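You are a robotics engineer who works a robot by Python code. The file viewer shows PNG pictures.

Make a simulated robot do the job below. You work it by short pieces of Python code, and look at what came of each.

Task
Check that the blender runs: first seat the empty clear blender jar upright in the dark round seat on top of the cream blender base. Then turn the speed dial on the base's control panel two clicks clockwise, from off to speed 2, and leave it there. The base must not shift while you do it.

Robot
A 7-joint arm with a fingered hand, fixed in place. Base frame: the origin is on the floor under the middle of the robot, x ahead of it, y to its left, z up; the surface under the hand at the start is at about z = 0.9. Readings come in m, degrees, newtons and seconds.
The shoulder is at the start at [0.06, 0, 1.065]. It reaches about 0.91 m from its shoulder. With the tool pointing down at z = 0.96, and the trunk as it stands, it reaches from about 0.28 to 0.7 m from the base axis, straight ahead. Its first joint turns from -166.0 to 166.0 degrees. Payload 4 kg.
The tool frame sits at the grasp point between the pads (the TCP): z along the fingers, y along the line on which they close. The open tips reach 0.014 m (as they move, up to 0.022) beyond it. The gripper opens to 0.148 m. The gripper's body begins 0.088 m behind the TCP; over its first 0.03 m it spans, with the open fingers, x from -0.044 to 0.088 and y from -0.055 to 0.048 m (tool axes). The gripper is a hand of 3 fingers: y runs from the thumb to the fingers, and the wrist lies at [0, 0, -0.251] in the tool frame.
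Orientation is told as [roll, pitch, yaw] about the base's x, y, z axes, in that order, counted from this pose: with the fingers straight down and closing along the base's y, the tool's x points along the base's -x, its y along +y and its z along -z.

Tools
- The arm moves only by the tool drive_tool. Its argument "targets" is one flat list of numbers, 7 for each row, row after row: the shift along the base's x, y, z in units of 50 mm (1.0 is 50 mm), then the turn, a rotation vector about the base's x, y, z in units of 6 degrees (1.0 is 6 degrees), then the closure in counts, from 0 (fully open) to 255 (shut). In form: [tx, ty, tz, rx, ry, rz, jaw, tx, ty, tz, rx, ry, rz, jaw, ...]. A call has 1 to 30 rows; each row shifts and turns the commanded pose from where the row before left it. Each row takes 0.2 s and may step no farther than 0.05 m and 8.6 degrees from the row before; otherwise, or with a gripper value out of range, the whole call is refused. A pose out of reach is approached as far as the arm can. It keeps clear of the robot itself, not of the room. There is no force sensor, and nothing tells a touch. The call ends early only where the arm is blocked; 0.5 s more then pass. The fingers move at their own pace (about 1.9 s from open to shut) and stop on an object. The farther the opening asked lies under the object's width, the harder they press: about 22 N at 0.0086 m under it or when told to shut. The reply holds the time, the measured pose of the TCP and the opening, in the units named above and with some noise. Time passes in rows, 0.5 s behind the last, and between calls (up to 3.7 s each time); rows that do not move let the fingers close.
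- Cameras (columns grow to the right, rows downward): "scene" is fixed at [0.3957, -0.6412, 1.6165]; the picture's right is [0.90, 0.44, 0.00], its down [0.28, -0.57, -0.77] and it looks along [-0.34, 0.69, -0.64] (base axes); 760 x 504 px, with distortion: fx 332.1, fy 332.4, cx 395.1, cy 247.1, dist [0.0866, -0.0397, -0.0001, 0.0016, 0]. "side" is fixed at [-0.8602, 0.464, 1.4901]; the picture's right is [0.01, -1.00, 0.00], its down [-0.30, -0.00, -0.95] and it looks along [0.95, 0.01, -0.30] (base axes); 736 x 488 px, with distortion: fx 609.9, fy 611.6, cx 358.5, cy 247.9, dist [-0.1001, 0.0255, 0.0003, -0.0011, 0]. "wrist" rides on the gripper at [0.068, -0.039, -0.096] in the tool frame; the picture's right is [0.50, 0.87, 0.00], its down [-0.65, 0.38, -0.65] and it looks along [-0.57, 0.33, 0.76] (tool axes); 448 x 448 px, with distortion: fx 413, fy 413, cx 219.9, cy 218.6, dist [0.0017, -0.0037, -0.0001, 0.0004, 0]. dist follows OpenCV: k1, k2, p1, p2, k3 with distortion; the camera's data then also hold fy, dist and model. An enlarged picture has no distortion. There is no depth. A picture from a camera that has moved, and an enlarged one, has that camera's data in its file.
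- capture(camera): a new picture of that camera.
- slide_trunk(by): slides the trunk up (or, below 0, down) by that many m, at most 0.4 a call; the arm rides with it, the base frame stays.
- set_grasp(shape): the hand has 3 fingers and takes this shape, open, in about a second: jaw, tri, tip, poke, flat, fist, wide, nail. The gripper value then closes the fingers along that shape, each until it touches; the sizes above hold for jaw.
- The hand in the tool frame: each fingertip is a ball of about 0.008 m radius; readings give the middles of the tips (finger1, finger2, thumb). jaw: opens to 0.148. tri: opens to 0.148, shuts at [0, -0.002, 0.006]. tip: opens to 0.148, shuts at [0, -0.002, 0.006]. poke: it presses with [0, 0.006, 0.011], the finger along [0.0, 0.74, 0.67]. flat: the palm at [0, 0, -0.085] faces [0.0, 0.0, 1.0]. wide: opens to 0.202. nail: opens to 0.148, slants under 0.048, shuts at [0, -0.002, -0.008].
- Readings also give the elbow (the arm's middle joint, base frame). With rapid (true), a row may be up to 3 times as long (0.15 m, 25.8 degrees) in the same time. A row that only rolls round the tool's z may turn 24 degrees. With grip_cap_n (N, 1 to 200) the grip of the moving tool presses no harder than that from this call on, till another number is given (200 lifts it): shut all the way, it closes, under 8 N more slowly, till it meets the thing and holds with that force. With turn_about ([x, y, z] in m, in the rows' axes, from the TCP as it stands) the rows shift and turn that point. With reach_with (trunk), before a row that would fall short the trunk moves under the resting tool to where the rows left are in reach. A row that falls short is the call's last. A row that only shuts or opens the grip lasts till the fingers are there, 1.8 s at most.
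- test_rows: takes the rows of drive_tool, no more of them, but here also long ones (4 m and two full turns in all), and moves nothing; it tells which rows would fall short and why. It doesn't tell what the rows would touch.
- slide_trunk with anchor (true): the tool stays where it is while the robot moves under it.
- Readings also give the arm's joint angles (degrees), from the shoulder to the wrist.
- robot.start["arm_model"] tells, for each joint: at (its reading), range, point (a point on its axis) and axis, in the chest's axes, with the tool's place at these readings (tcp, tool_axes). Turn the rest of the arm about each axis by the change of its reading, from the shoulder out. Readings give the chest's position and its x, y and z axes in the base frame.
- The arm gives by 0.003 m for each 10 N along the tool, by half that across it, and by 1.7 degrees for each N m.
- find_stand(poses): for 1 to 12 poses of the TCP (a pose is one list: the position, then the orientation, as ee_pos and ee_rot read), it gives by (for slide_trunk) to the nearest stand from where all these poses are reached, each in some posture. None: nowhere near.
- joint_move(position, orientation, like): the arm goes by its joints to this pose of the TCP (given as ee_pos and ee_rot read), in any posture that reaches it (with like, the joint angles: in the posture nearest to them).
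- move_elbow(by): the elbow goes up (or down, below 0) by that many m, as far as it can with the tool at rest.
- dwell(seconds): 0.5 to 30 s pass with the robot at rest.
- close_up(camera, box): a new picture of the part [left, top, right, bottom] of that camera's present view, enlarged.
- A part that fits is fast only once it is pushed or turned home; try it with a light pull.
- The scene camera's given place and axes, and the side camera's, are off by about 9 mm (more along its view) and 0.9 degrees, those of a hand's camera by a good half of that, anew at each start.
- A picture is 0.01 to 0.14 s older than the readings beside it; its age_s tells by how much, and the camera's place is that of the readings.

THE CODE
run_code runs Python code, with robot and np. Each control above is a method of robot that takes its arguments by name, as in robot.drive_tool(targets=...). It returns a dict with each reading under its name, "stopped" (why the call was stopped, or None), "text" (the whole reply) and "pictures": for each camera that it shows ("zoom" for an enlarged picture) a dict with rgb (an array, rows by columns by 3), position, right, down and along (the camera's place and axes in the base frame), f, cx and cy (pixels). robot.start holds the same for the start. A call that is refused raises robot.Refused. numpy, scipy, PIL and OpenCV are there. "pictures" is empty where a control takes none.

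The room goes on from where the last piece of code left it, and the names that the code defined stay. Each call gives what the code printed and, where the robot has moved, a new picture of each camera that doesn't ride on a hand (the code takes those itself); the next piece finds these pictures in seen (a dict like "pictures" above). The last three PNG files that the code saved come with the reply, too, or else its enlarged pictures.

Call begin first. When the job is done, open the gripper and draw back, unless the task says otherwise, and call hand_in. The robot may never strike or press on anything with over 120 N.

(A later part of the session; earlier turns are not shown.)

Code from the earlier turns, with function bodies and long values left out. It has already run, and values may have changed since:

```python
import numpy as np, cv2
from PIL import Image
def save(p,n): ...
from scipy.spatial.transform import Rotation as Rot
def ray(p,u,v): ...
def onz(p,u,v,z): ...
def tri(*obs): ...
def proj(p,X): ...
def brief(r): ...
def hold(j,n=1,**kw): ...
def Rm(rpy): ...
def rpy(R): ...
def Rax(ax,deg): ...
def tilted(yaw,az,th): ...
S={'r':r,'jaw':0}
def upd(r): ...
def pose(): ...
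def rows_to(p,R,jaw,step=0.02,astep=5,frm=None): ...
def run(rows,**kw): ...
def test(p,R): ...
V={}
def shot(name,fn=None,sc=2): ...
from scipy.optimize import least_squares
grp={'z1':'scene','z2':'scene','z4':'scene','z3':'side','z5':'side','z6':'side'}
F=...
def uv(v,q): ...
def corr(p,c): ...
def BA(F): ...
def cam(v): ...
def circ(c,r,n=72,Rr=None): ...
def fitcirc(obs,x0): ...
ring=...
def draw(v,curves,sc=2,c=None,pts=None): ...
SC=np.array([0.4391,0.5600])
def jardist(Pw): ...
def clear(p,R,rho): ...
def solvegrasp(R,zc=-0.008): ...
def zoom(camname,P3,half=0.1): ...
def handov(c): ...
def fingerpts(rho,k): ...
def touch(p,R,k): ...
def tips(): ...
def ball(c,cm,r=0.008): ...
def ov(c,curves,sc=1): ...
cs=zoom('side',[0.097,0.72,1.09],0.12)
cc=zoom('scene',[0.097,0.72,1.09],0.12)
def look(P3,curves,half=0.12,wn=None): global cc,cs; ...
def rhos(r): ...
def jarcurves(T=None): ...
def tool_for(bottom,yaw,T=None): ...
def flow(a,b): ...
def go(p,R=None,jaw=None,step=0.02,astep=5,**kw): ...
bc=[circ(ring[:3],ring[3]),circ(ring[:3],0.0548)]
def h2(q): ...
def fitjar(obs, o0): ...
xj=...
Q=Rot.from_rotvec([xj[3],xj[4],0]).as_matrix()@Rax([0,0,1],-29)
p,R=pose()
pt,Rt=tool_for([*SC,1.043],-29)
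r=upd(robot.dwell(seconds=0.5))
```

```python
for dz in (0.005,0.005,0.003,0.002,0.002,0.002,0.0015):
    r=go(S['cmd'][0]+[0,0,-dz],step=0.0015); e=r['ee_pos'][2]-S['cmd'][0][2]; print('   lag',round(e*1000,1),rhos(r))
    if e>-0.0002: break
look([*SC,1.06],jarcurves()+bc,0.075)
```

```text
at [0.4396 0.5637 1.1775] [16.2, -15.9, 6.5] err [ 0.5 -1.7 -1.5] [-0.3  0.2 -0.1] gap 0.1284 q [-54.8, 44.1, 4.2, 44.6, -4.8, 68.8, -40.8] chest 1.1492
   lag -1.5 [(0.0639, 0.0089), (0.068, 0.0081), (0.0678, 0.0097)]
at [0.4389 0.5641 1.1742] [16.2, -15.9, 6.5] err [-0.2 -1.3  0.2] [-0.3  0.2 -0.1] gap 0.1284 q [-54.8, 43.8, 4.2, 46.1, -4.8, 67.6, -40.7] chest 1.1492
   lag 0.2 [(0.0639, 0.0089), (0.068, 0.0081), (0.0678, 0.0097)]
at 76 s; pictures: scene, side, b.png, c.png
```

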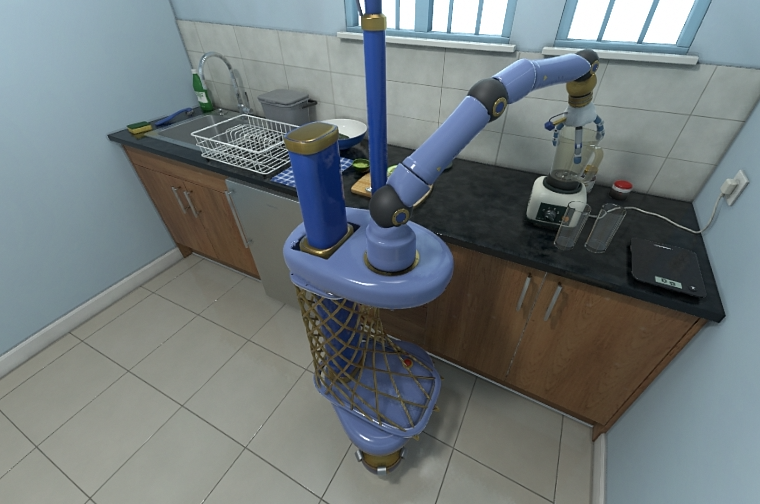

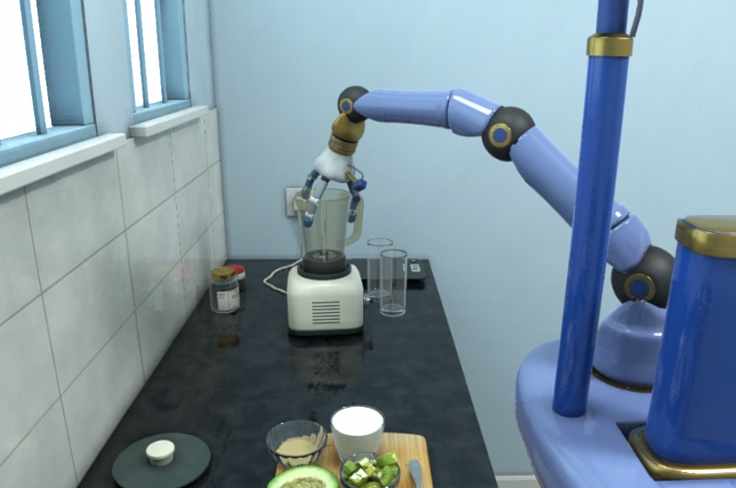

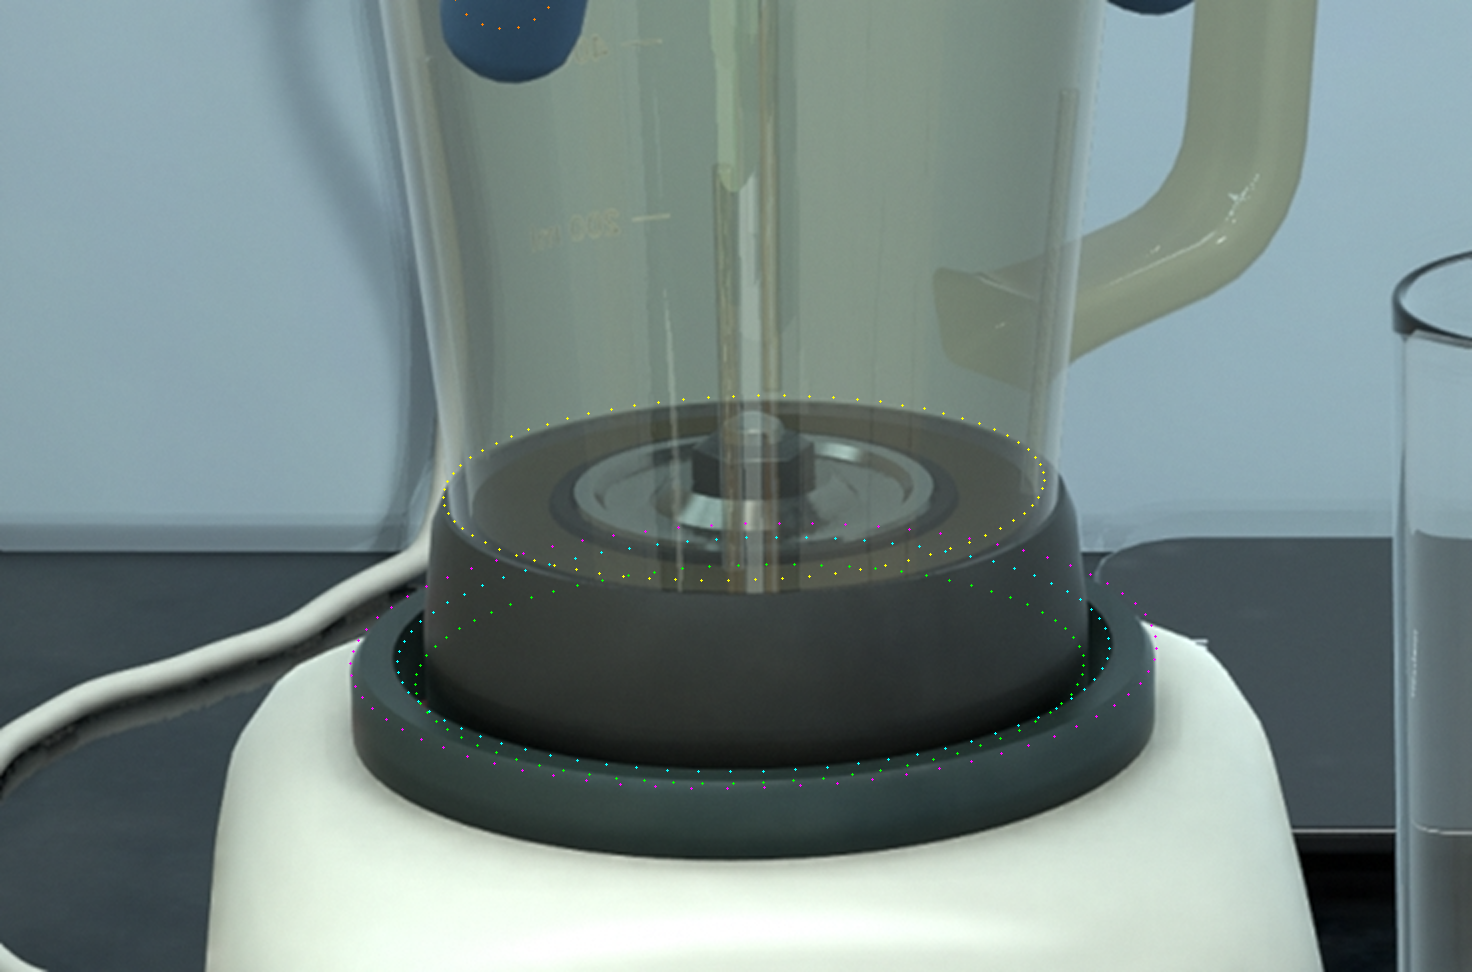

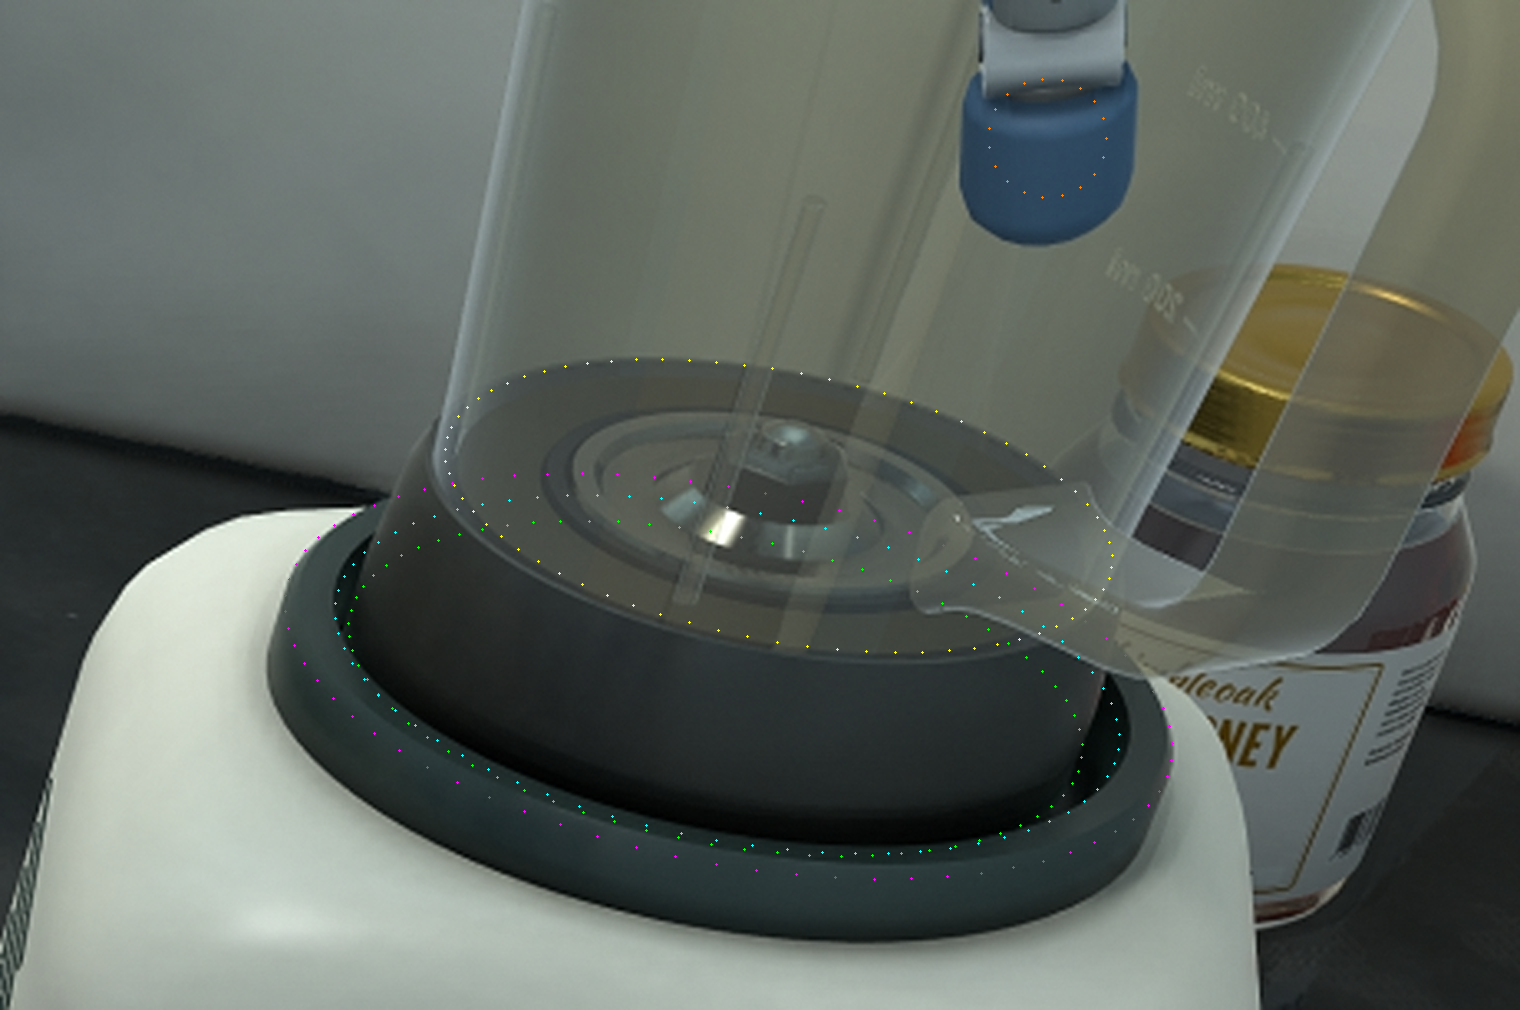

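```python
g0=cv2.cvtColor(cs['rgb'],cv2.COLOR_RGB2GRAY); tpl=g0[200:285,275:480]
def hubpos():
    c=zoom('side',[*SC,1.06],0.075); g=cv2.cvtColor(c['rgb'],cv2.COLOR_RGB2GRAY)
    m=cv2.matchTemplate(g,tpl,cv2.TM_CCOEFF_NORMED); _,s,_,l=cv2.minMaxLoc(m); return (l[0]-275)/3.25,(l[1]-200)/3.1,s
prev=0
for i in range(6):
    r=go(S['cmd'][0]+[0,0,-0.002],step=0.001); h=hubpos(); print('   hub moved (mm)',np.round(h,2),rhos(r))
    if h[1]-prev<0.8: break
    prev=h[1]
look([*SC,1.06],jarcurves()+bc,0.075)
```

```text
at [0.4394 0.5646 1.1714] [16.3, -15.9, 6.6] err [ 0.3 -0.8 -0.6] [-0.2  0.2 -0. ] gap 0.1284 q [-54.8, 43.8, 4.2, 46.4, -4.8, 67.3, -40.7] chest 1.1492
   hub moved (mm) [-0.31  1.61  0.99] [(0.0639, 0.0089), (0.068, 0.0081), (0.0678, 0.0097)]
at [0.4392 0.5634 1.1697] [16.3, -16.0, 6.6] err [ 0.1 -2.  -0.3] [-0.2  0.1 -0. ] gap 0.1284 q [-54.8, 43.6, 4.2, 47.0, -4.8, 66.8, -40.7] chest 1.1492
   hub moved (mm) [-0.31  2.9   0.99] [(0.0639, 0.0089), (0.068, 0.0081), (0.0678, 0.0097)]
at [0.4378 0.5653 1.1683] [16.1, -16.0, 6.7] err [-1.3 -0.1  0.3] [-0.4  0.1  0. ] gap 0.1284 q [-54.8, 43.7, 4.2, 47.0, -4.9, 66.8, -40.6] chest 1.1492
   hub moved (mm) [-0.31  3.87  0.98] [(0.0639, 0.0089), (0.068, 0.0081), (0.0678, 0.0097)]
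at [0.4378 0.5649 1.1681] [16.0, -16.0, 6.7] err [-1.3 -0.5  2.1] [-0.5  0.1 -0. ] gap 0.1284 q [-54.8, 43.8, 4.2, 47.0, -4.9, 66.8, -40.6] chest 1.1492
   hub moved (mm) [0.   3.87 0.98] [(0.064, 0.009), (0.068, 0.0081), (0.0678, 0.0097)]
at 80 s; pictures: scene, side, b.png, c.png
```

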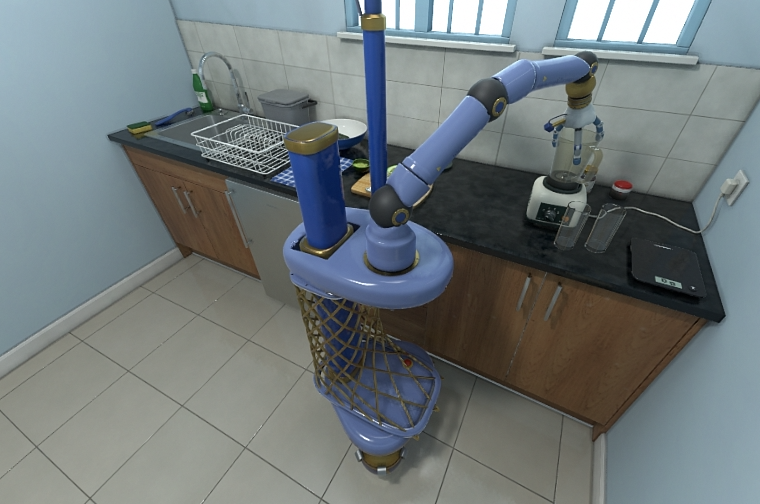

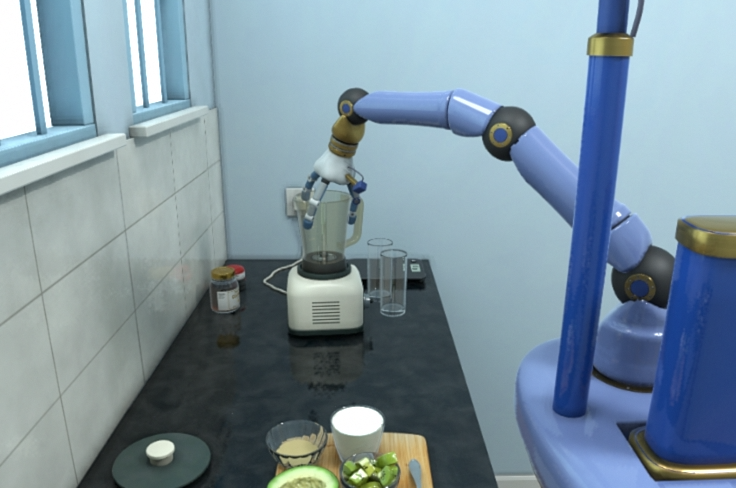

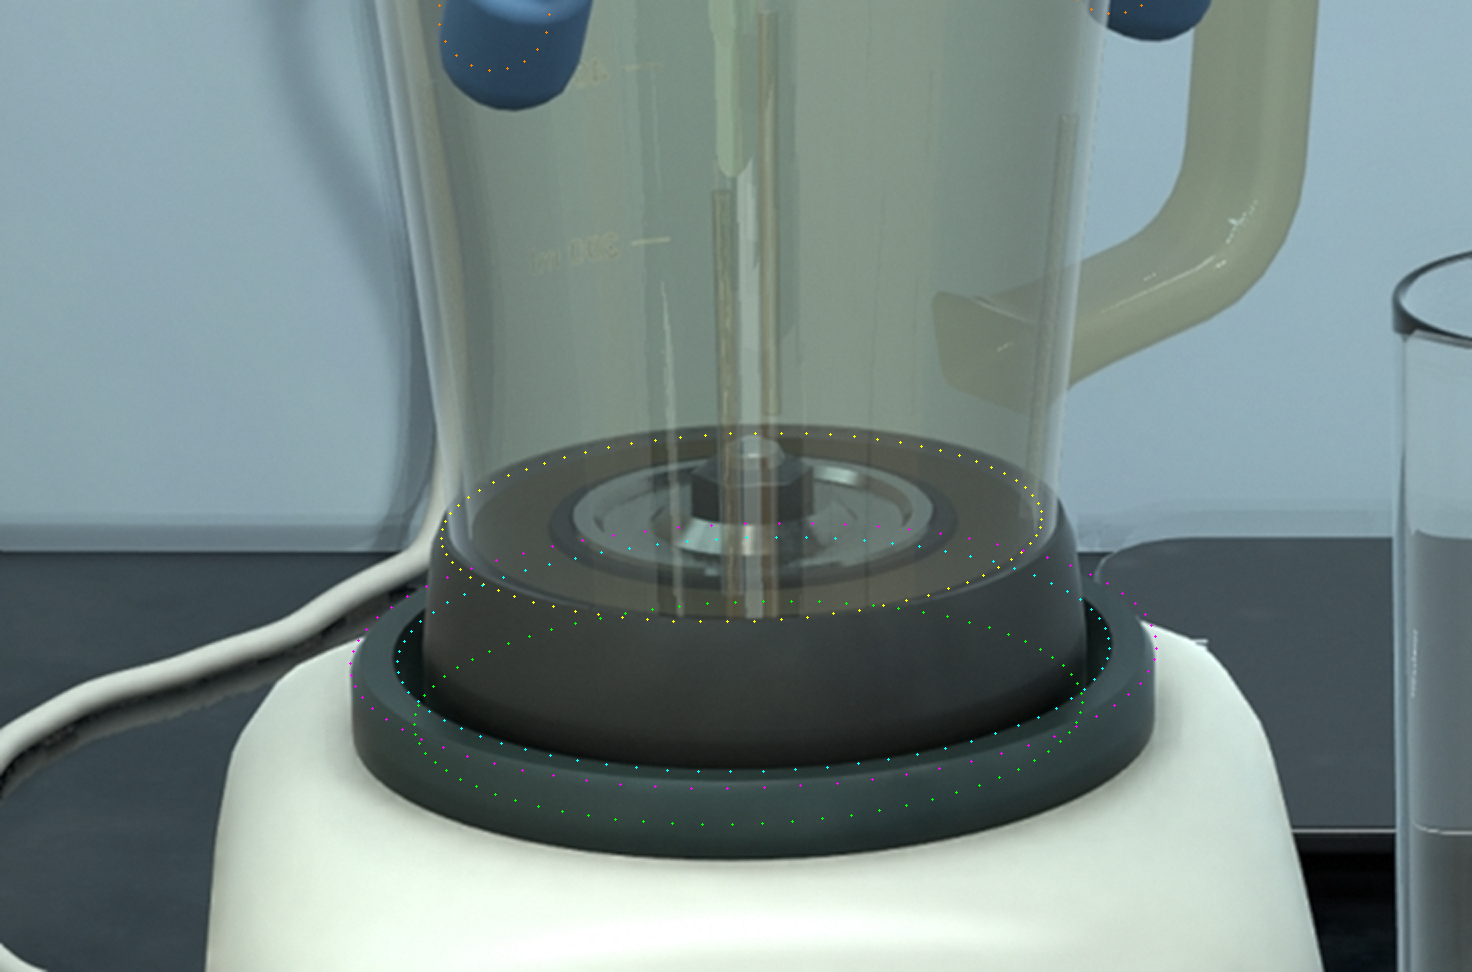

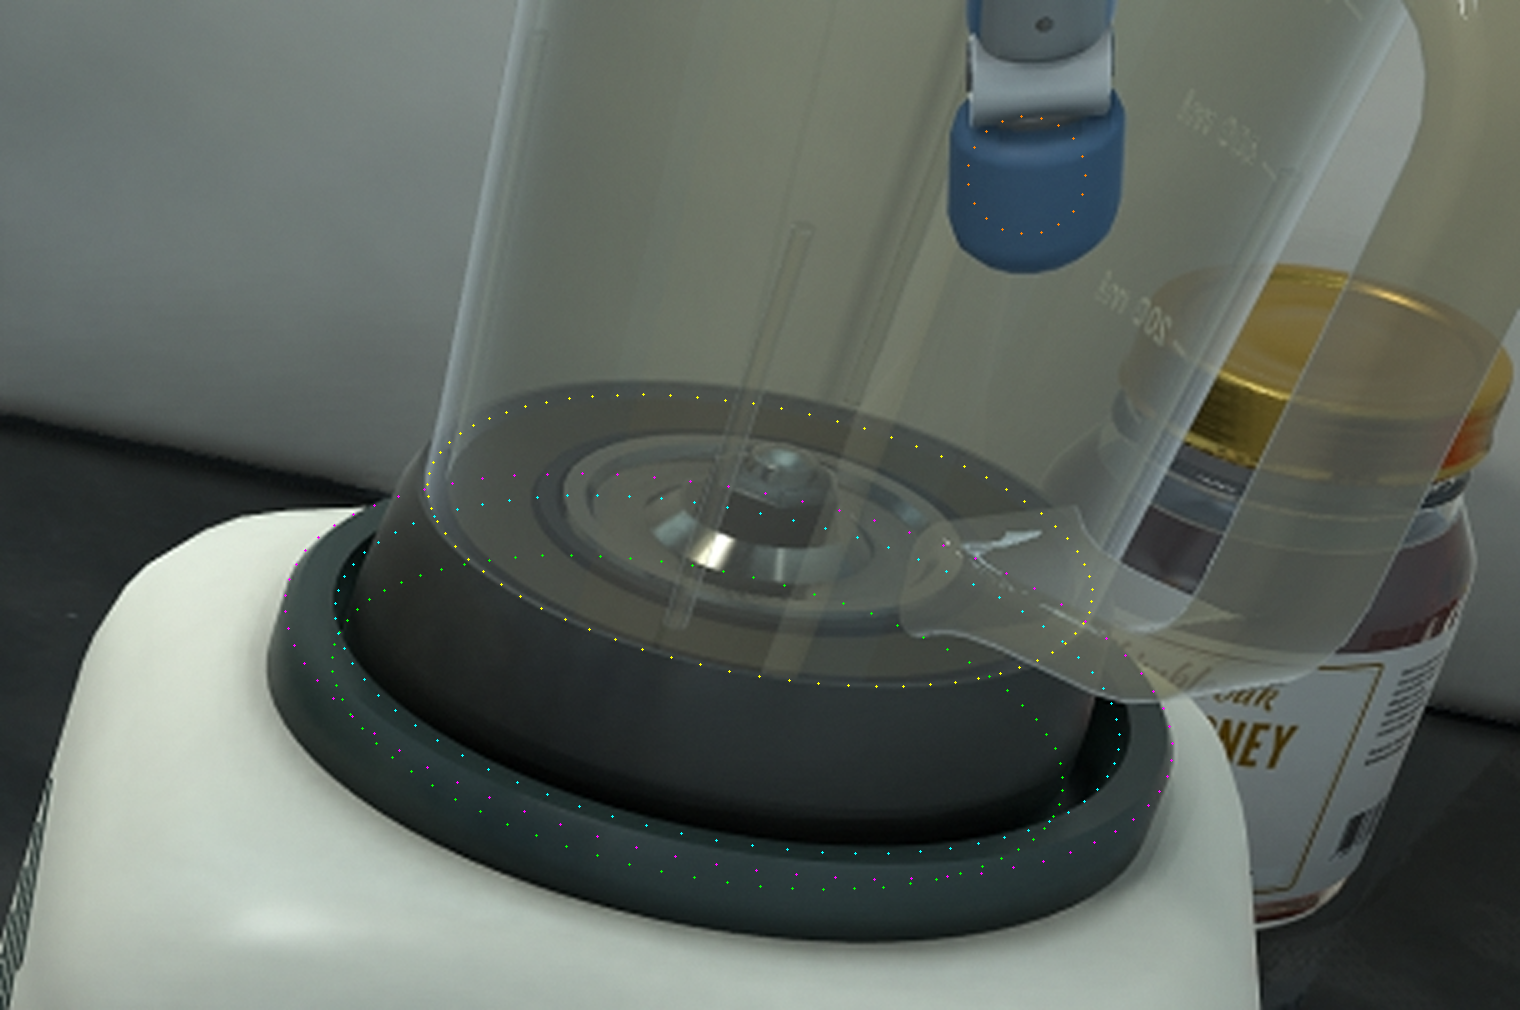

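```python
go(S['cmd'][0]+[0,0,0.001],step=0.001)
for cap in (12,5):
    r=upd(hold(150,2,grip_cap_n=cap)); print(cap,rhos(r),np.round(hubpos(),2))
for j in (75,48):
    r=upd(hold(j,2)); S['jaw']=j; print(j,rhos(r),np.round(hubpos(),2))
pc,Rc=S['cmd']
test(pc-0.10*Rc[:,2],Rc)
if min(a for a,b in rhos(r))>0.085:
    go(pc-0.03*Rc[:,2],step=0.005); print(np.round(hubpos(),2))
    go(pc-0.10*Rc[:,2],step=0.012); print(np.round(hubpos(),2))
shot('j12')
jS=[circ([*SC,1.0255+0.1713],0.0615),circ([*SC,1.0255+0.03],0.046)]
look([*SC,1.13],jS+bc,0.15,'j12')
```

```text
at [0.4378 0.565  1.1681] [16.0, -16.0, 6.7] err [-1.3 -0.4  1.1] [-0.5  0.1 -0. ] gap 0.1285 q [-54.9, 43.8, 4.2, 46.9, -5.0, 67.0, -40.6] chest 1.1492
12 [(0.0655, 0.0087), (0.07, 0.0078), (0.0689, 0.0092)] [0.   3.87 0.99]
5 [(0.0718, 0.0083), (0.0704, 0.0084), (0.0711, 0.0083)] [0.   3.87 0.99]
75 [(0.078, 0.0069), (0.078, 0.008), (0.0759, 0.007)] [0.   3.87 0.99]
48 [(0.0906, 0.0021), (0.0907, 0.0003), (0.0914, 0.0008)] [0.   3.87 0.99]
every row is in reach
fingertips at the last pose, as now bent (base frame): [[0.332, 0.568, 1.248], [0.481, 0.585, 1.292], [0.432, 0.449, 1.233]]
at [0.4318 0.5553 1.1936] [16.2, -16.1, 6.8] err [-0.3 -0.7 -1. ] [-0.3  0.   0.2] gap 0.1605 q [-54.8, 41.0, 4.4, 47.4, -4.9, 69.1, -40.7] chest 1.1501
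[0.   3.87 0.98]
at [0.4156 0.5326 1.257 ] [16.2, -16.1, 6.7] err [-0.2 -1.6 -2.1] [-0.3  0.   0.1] gap 0.1605 q [-54.8, 36.7, 4.9, 43.6, -5.0, 77.2, -40.8] chest 1.1501
[0.   3.87 0.96]
at 89 s; pictures: scene, side, b.png, c.png, a.png
```

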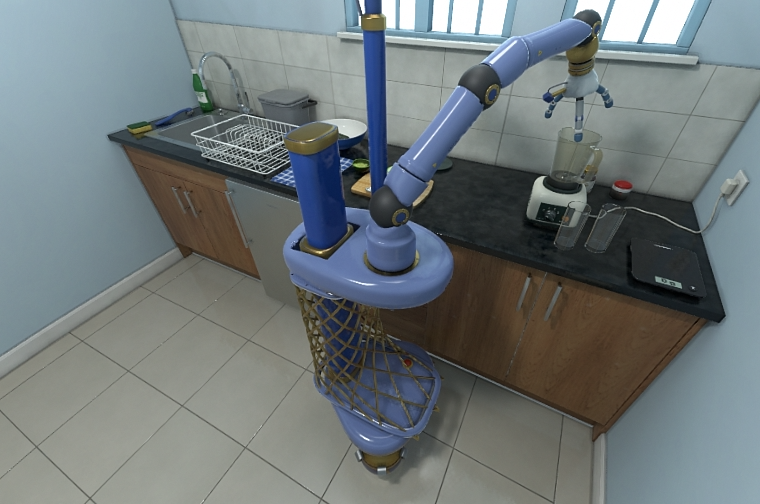

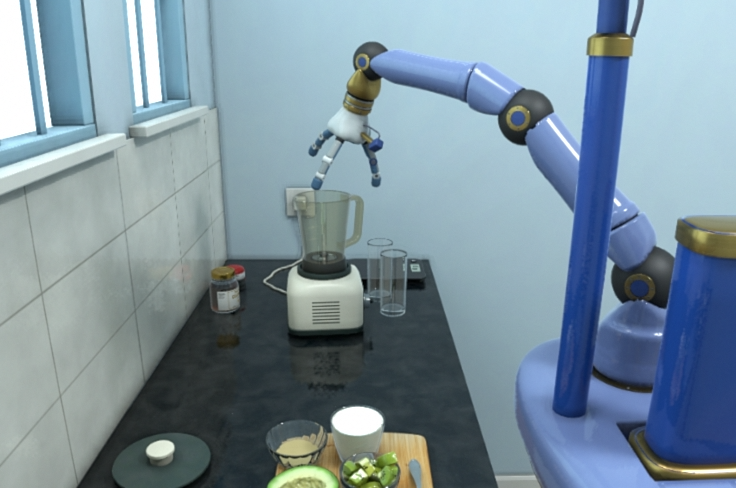

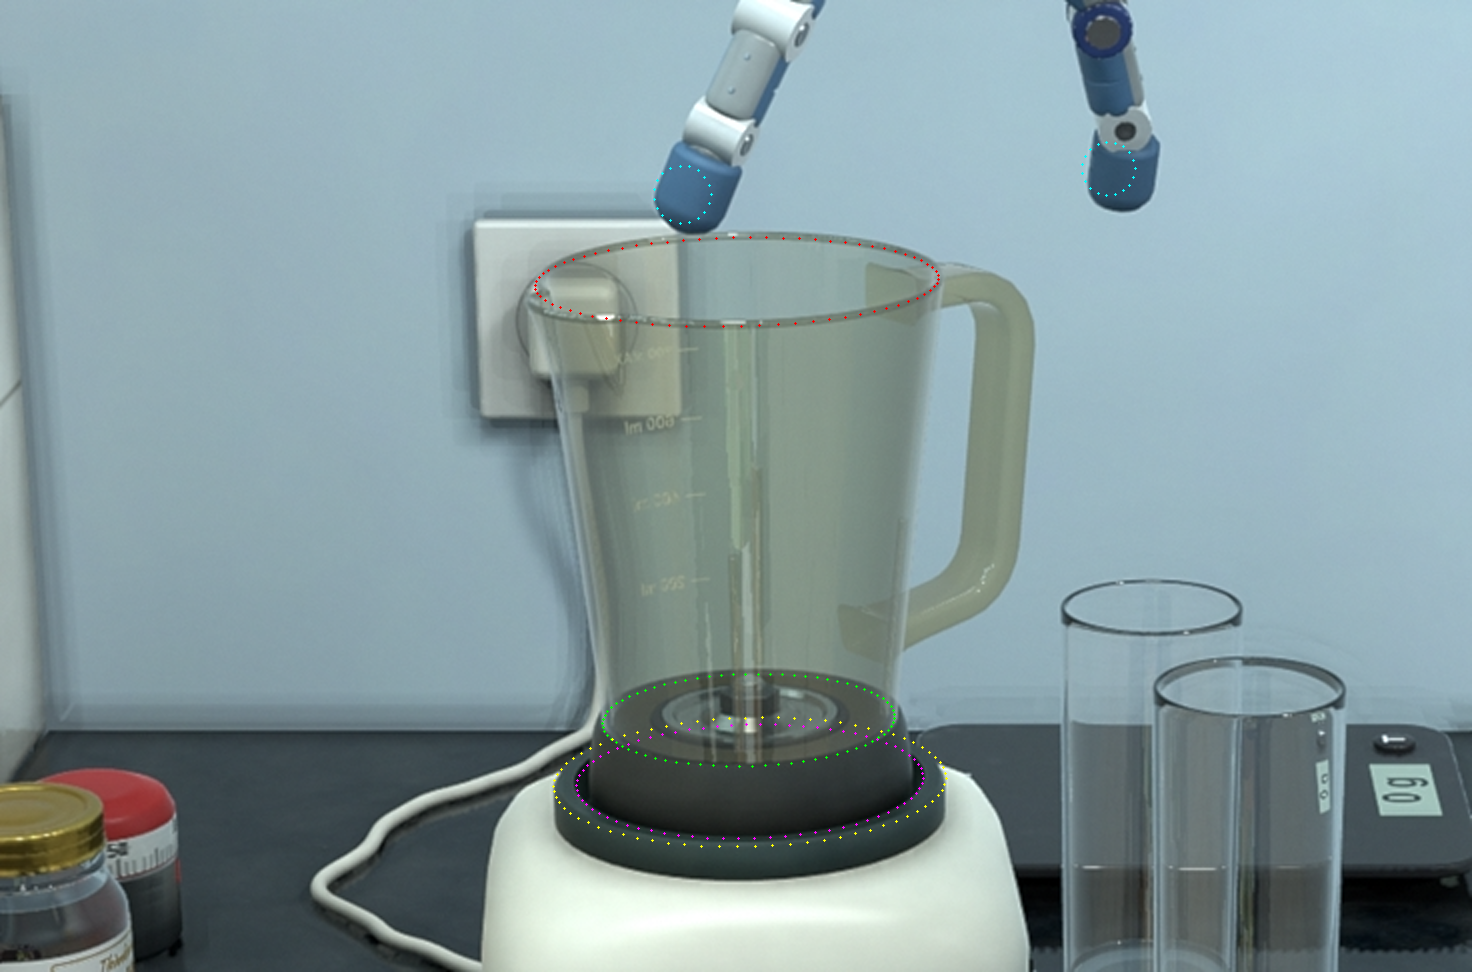

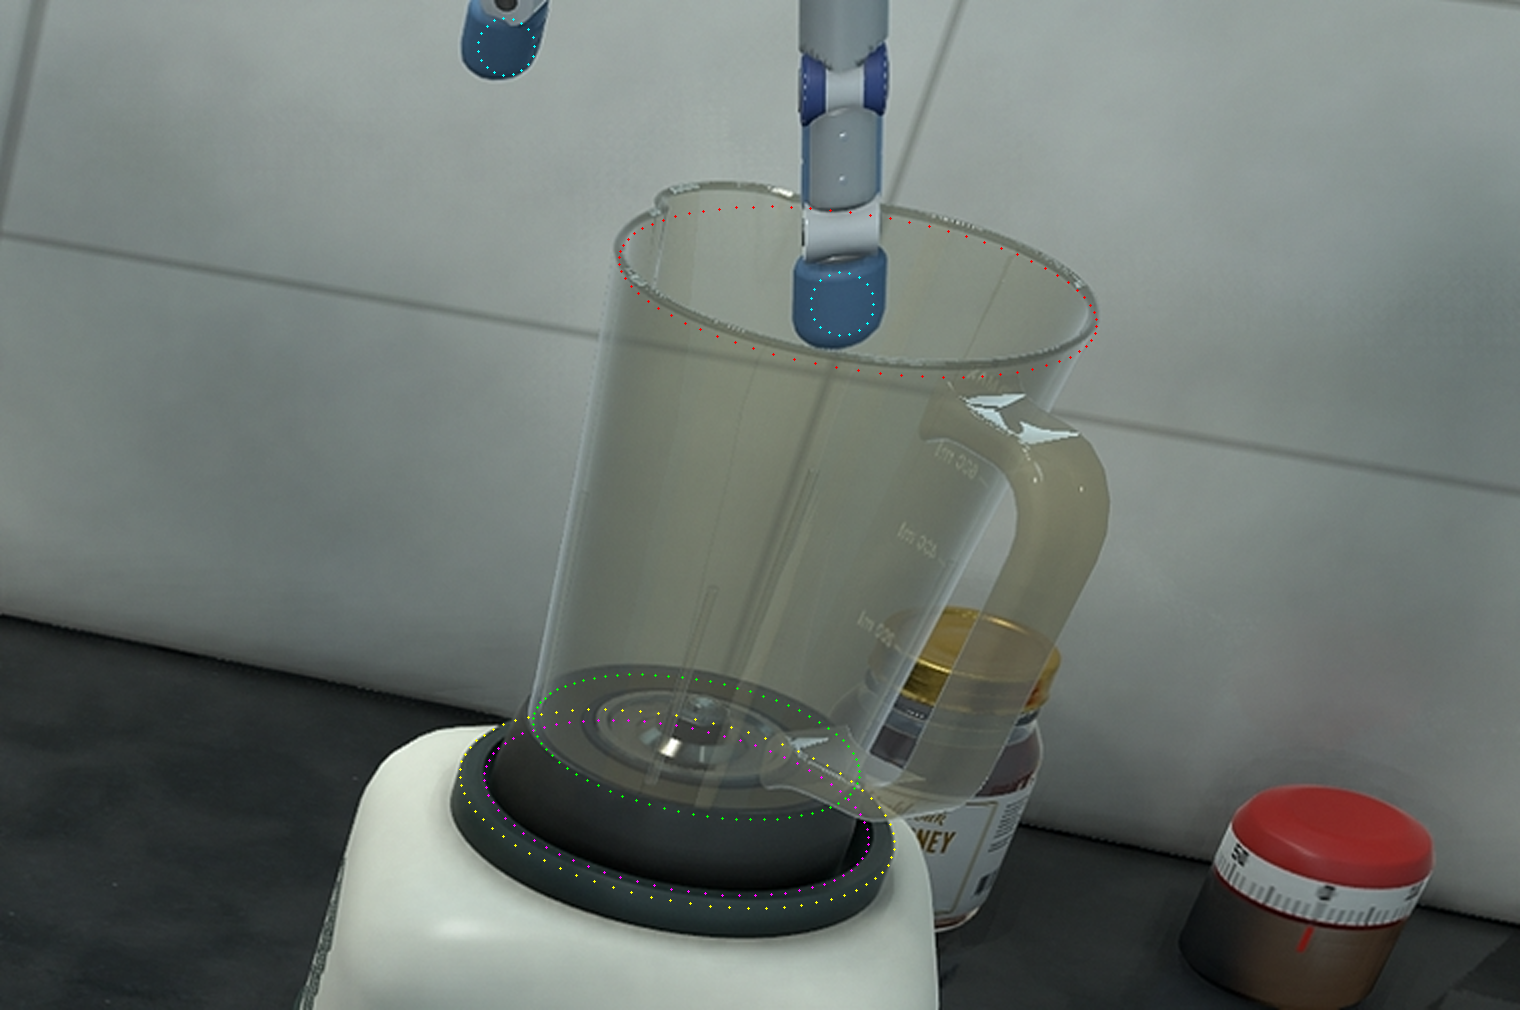

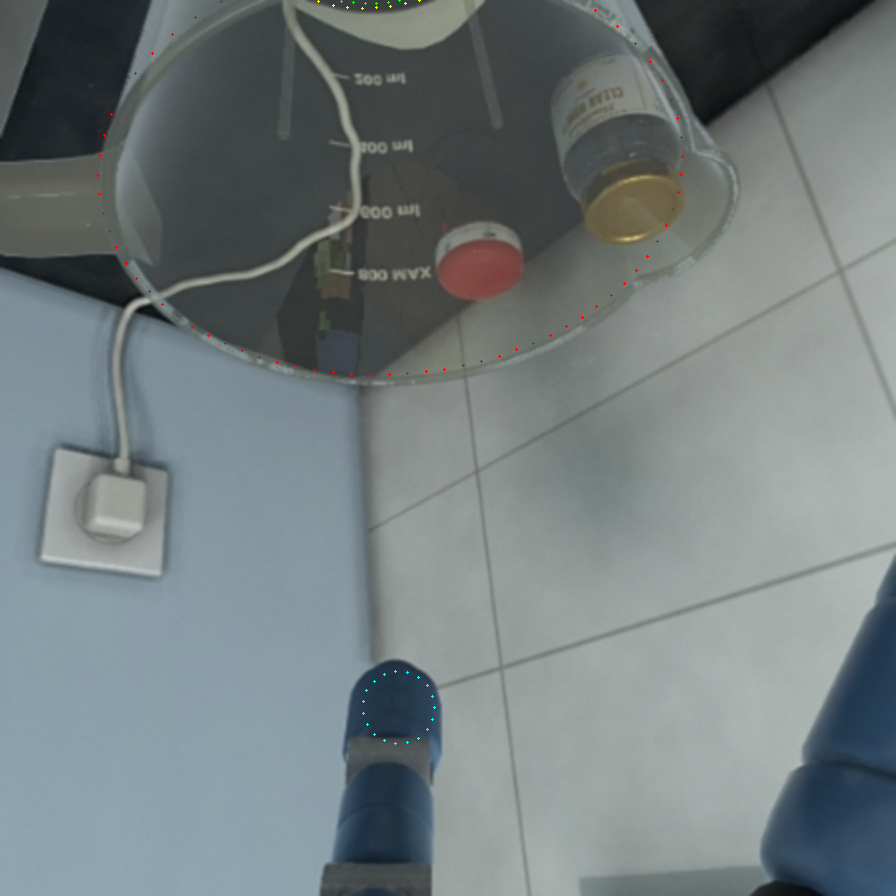

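```python
go([0.38,0.47,1.28],tilted(15,55,12))
r=upd(robot.set_grasp(shape='jaw')); S['jaw']=0
go([0.36,0.32,1.20],Rm([0,0,45]))
go([0.375,0.34,1.08],Rm([0,0,40]),jaw=60); shot('d1','a.png')
go([0.37,0.33,1.02],tilted(35,65,15)); shot('d2','b.png')
cs=zoom('side',[0.435,0.42,0.96],0.08); cc=zoom('scene',[0.435,0.45,0.96],0.06)
V['z7']=robot.close_up(camera='side',box=[335,270,425,330])['pictures']['zoom']; grp['z7']='side'
Image.fromarray(V['z7']['rgb']).resize((1472,972),Image.BICUBIC).save('c.png')
```

```text
at [0.3789 0.4698 1.2786] [7.9, -9.2, 14.7] err [-1.1 -0.2 -1.4] [ 0.1 -0.   0.3] gap 0.1605 q [-52.6, 31.3, 6.7, 46.2, -4.0, 90.4, -47.7] chest 1.1501
at [0.3605 0.3184 1.1987] [0.5, -0.1, 45.3] err [ 0.5 -1.6 -1.3] [0.4 0.3 0.3] gap 0.1481 q [-41.2, 13.1, 6.5, 86.9, -1.2, 80.1, -87.6] chest 1.1501
at [0.3735 0.3388 1.0781] [0.1, 0.0, 40.1] err [-1.5 -1.2 -1.9] [0.1 0.1 0.1] gap 0.1138 q [-42.0, 21.9, 6.6, 96.0, -2.6, 62.3, -80.8] chest 1.1501
at [0.3699 0.3289 1.0202] [7.5, -13.0, 34.3] err [-0.1 -1.1  0.2] [-0.1 -0.1  0.1] gap 0.1138 q [-36.5, 17.1, 8.5, 117.3, 5.0, 31.8, -84.8] chest 1.1501
at 97 s; pictures: scene, side, a.png, b.png, c.png
```

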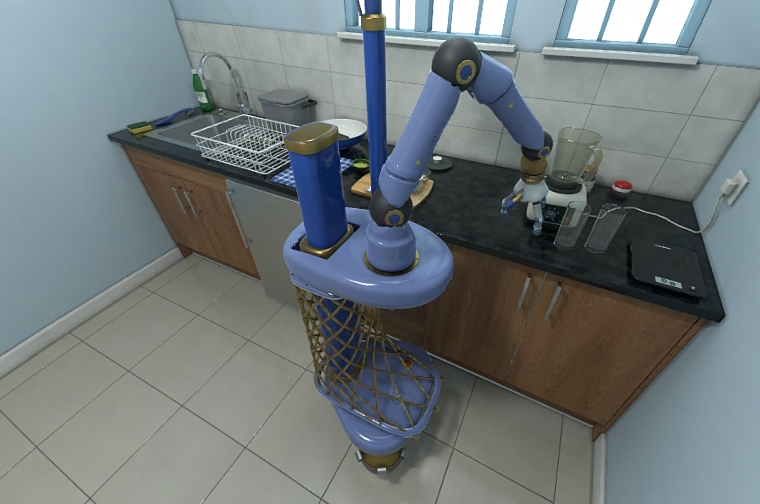

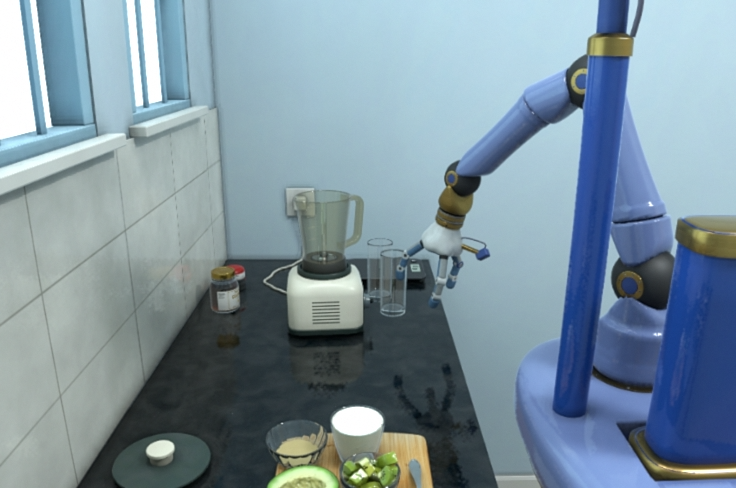

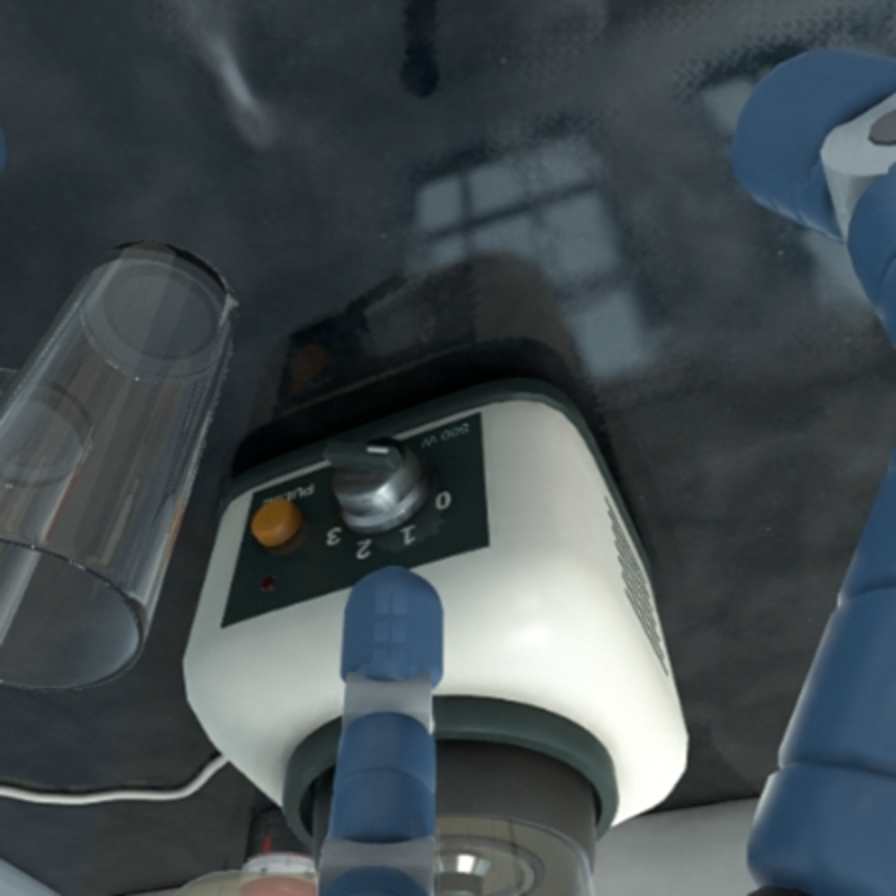

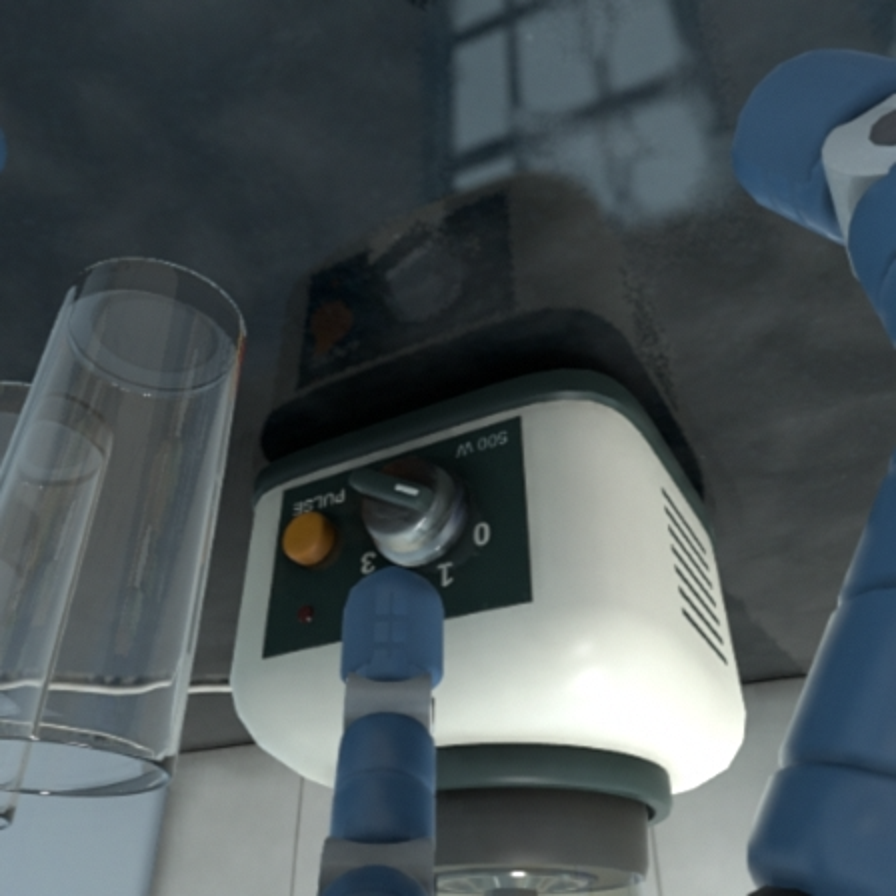

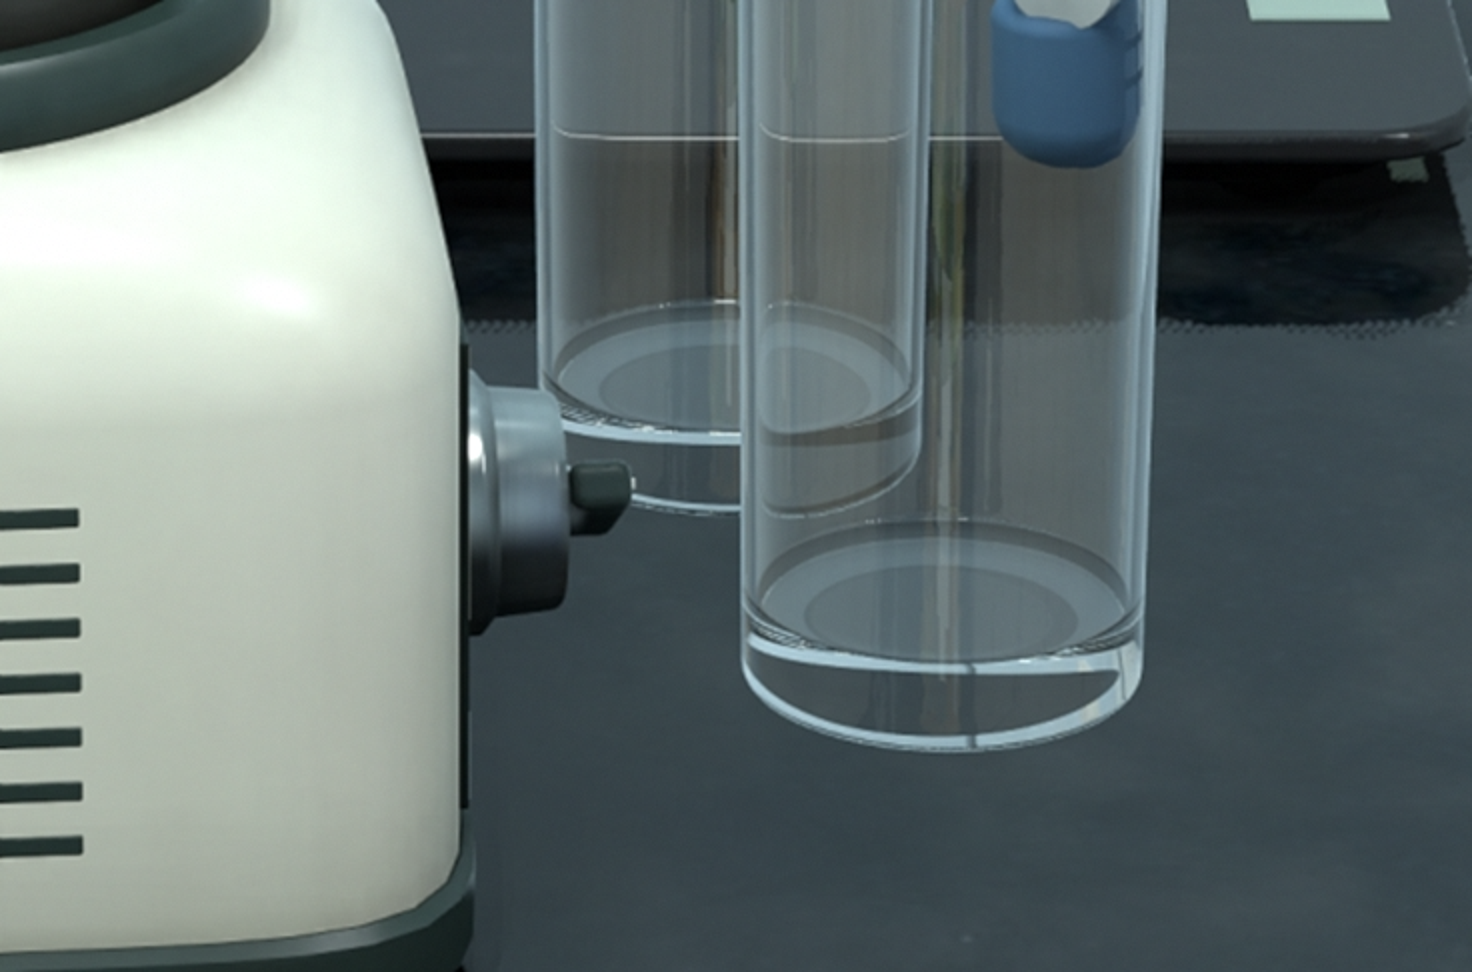

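```python
F['pTL'].update(d1=(490,546),d2=(533,602)); F['pTR'].update(d1=(221,628),d2=(262,659)); F['pBL'].update(d1=(482,412),d2=(522,416))
F['n0'].update(d1=(443,500),d2=(482,533)); F['n1'].update(d1=(408,535),d2=(446,574)); F['n2'].update(d1=(363,549)); F['n3'].update(d1=(333,536),d2=(368,562))
F['vT+'].update(d1=(667,673),d2=(726,664))
F['mark']={'d1':(379,450),'d2':(407,489),'b3':(398,267),'z4':(294,372),'z7':(316.5,242)}
F['led']={'d1':(268,584),'d2':(306,614),'b3':(260,361),'b4':(358,199),'b2':(168,299)}
F['pulse']={'d1':(273,521),'d2':(305,537),'b3':(268,311)}
C,P,X=BA(F)
ex=X['pTR']-X['pTL']; print('panel dir',np.degrees(np.arctan2(ex[1],ex[0])), 'vent dir',np.degrees(np.arctan2(*(X['vT+']-X['vT-'])[1::-1])))
gl=fitcirc({'b3':[(0,215),(40,162),(110,157),(190,205),(229,280),(200,340),(130,361),(40,325)],
 'b4':[(333,20),(360,110),(450,158),(540,125),(585,30)],
 'd1':[(40,549),(120,592),(145,640),(110,678),(40,687)],
 'd2':[(60,735),(140,752),(170,775),(120,793),(40,792)],
 'z5':[(525,80),(560,65),(620,68),(641,83),(585,97)]},[0.5,0.4,1.045,0.028])
print('counter edge',[onz(corr(robot.start['pictures']['scene'],C['scene']),u,v,0.9) for u,v in ((720,314),(560,268),(450,236))], [onz(corr(robot.start['pictures']['side'],C['side']),u,v,0.9) for u,v in ((430,260),(497,486))])
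```

```text
rms 0.5547377464445946
wrist [9.8991 4.9527 1.1157] [-0.2625  0.1582 -0.1482]
scene [-2.6577  0.5628  1.3226] [ 0.1396 -0.4901 -0.2838]
side [-1.4929  0.3048 -7.7725] [-0.02    0.1247  0.5524]
sd wrist [1.1694 2.1172 2.2779] [0.1834 0.1816 0.1577]
red [0.4345 0.6082 1.0312] [0.8 0.9 2.9]
coup [0.4391 0.5596 1.0332] [0.8 0.8 2.9]
pTL [0.3938 0.4709 0.9956] [0.8 0.8 2.8]
pTR [0.4992 0.4798 0.9957] [0.8 0.9 2.9]
pBL [0.3935 0.4707 0.926 ] [0.8 1.  2.9]
vT+ [0.3515 0.5814 0.9856] [0.8 0.9 3. ]
vT- [0.3576 0.5228 0.9846] [0.9 0.8 2.9]
vB- [0.357  0.5227 0.9365] [0.9 0.9 3. ]
honey [0.5215 0.8121 0.9973] [1.4 2.  3.3]
hub [0.0975 0.7329 0.9442] [1.3 1.5 3.4]
knob [-0.0982  0.7793  0.9347] [1.9 2.4 3.8]
tA [0.1504 0.8897 1.0563] [1.5 4.6 4.1]
tB [0.4485 0.8868 1.0578] [6.4 9.  6.2]
n0 [0.4099 0.4714 0.9685] [0.8 0.9 2.9]
n1 [0.4236 0.4724 0.98  ] [0.8 0.8 2.9]
n2 [0.4413 0.4741 0.9801] [0.8 0.9 2.9]
n3 [0.4549 0.4751 0.9686] [0.8 0.9 2.9]
mark [0.4258 0.4475 0.9605] [0.8 0.9 2.8]
led [0.4803 0.477  0.983 ] [0.8 0.8 2.9]
pulse [0.4807 0.4719 0.9548] [1.  1.3 3. ]
panel dir 4.829333794590354 vent dir 95.93184228069791
[0.4995 0.3988 1.0487 0.0309] rms mm 1.299532450340291
counter edge [array([0.8848, 0.2683, 0.9   ]), array([0.5028, 0.2719, 0.9   ]), array([0.1472, 0.2767, 0.9   ])] [array([0.8883, 0.27  , 0.9   ]), array([-0.1402,  0.2757,  0.9   ])]
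at 97 s; pictures: none, as the robot has not moved
```

```python
go([0.26,0.38,1.13],Rm([0,0,0]))
r=upd(robot.set_grasp(shape='poke')); S['jaw']=0; print(r['text'])
shot('p1')
p,R=pose()
grid=np.array([[0,rr,zz] for rr in np.arange(-0.06,0.061,0.01) for zz in np.arange(-0.09,0.021,0.01)])
cs=zoom('side',p+[0,0,0.05],0.09); cc=zoom('scene',p+[0,0,0.05],0.09)
Image.fromarray(ov(cs,[p+grid@R.T],2)).save('b.png');Image.fromarray(ov(cc,[],2)).save('c.png');Image.fromarray(ov(cam('p1'),[],2)).save('a.png')
```

```text
at [0.2584 0.38   1.1284] [-0.1, -0.1, 0.3] err [-1.6  0.  -1.6] [-0.1 -0.1  0.3] gap 0.1138 q [-56.9, 13.6, 6.5, 98.6, -1.6, 67.7, -26.6] chest 1.1501
time: 100.4
ee_pos: [0.2587, 0.3797, 1.1284]
ee_rot: [-0.1, -0.2, 0.3]
finger_gap: 0.0
shape: poke
fingertips: [[0.0155, 0.009, -0.0312], [-0.0161, 0.0096, -0.0312], [0.0, 0.0033, 0.0051]]
joint angles: [-56.9, 13.6, 6.4, 98.7, -1.7, 67.7, -26.6]
elbow: [0.1188, 0.0967, 1.4685]
trunk travel left (down, up): [-0.585, 0.005]
chest position: [-0.0001, 0.0011, 1.1501]
chest axes: [[1.0, 0.0, 0.0], [0.0, 1.0, -0.0002], [0.0, 0.0002, 1.0]]
at 100 s; pictures: scene, side, b.png, c.png, a.png
```

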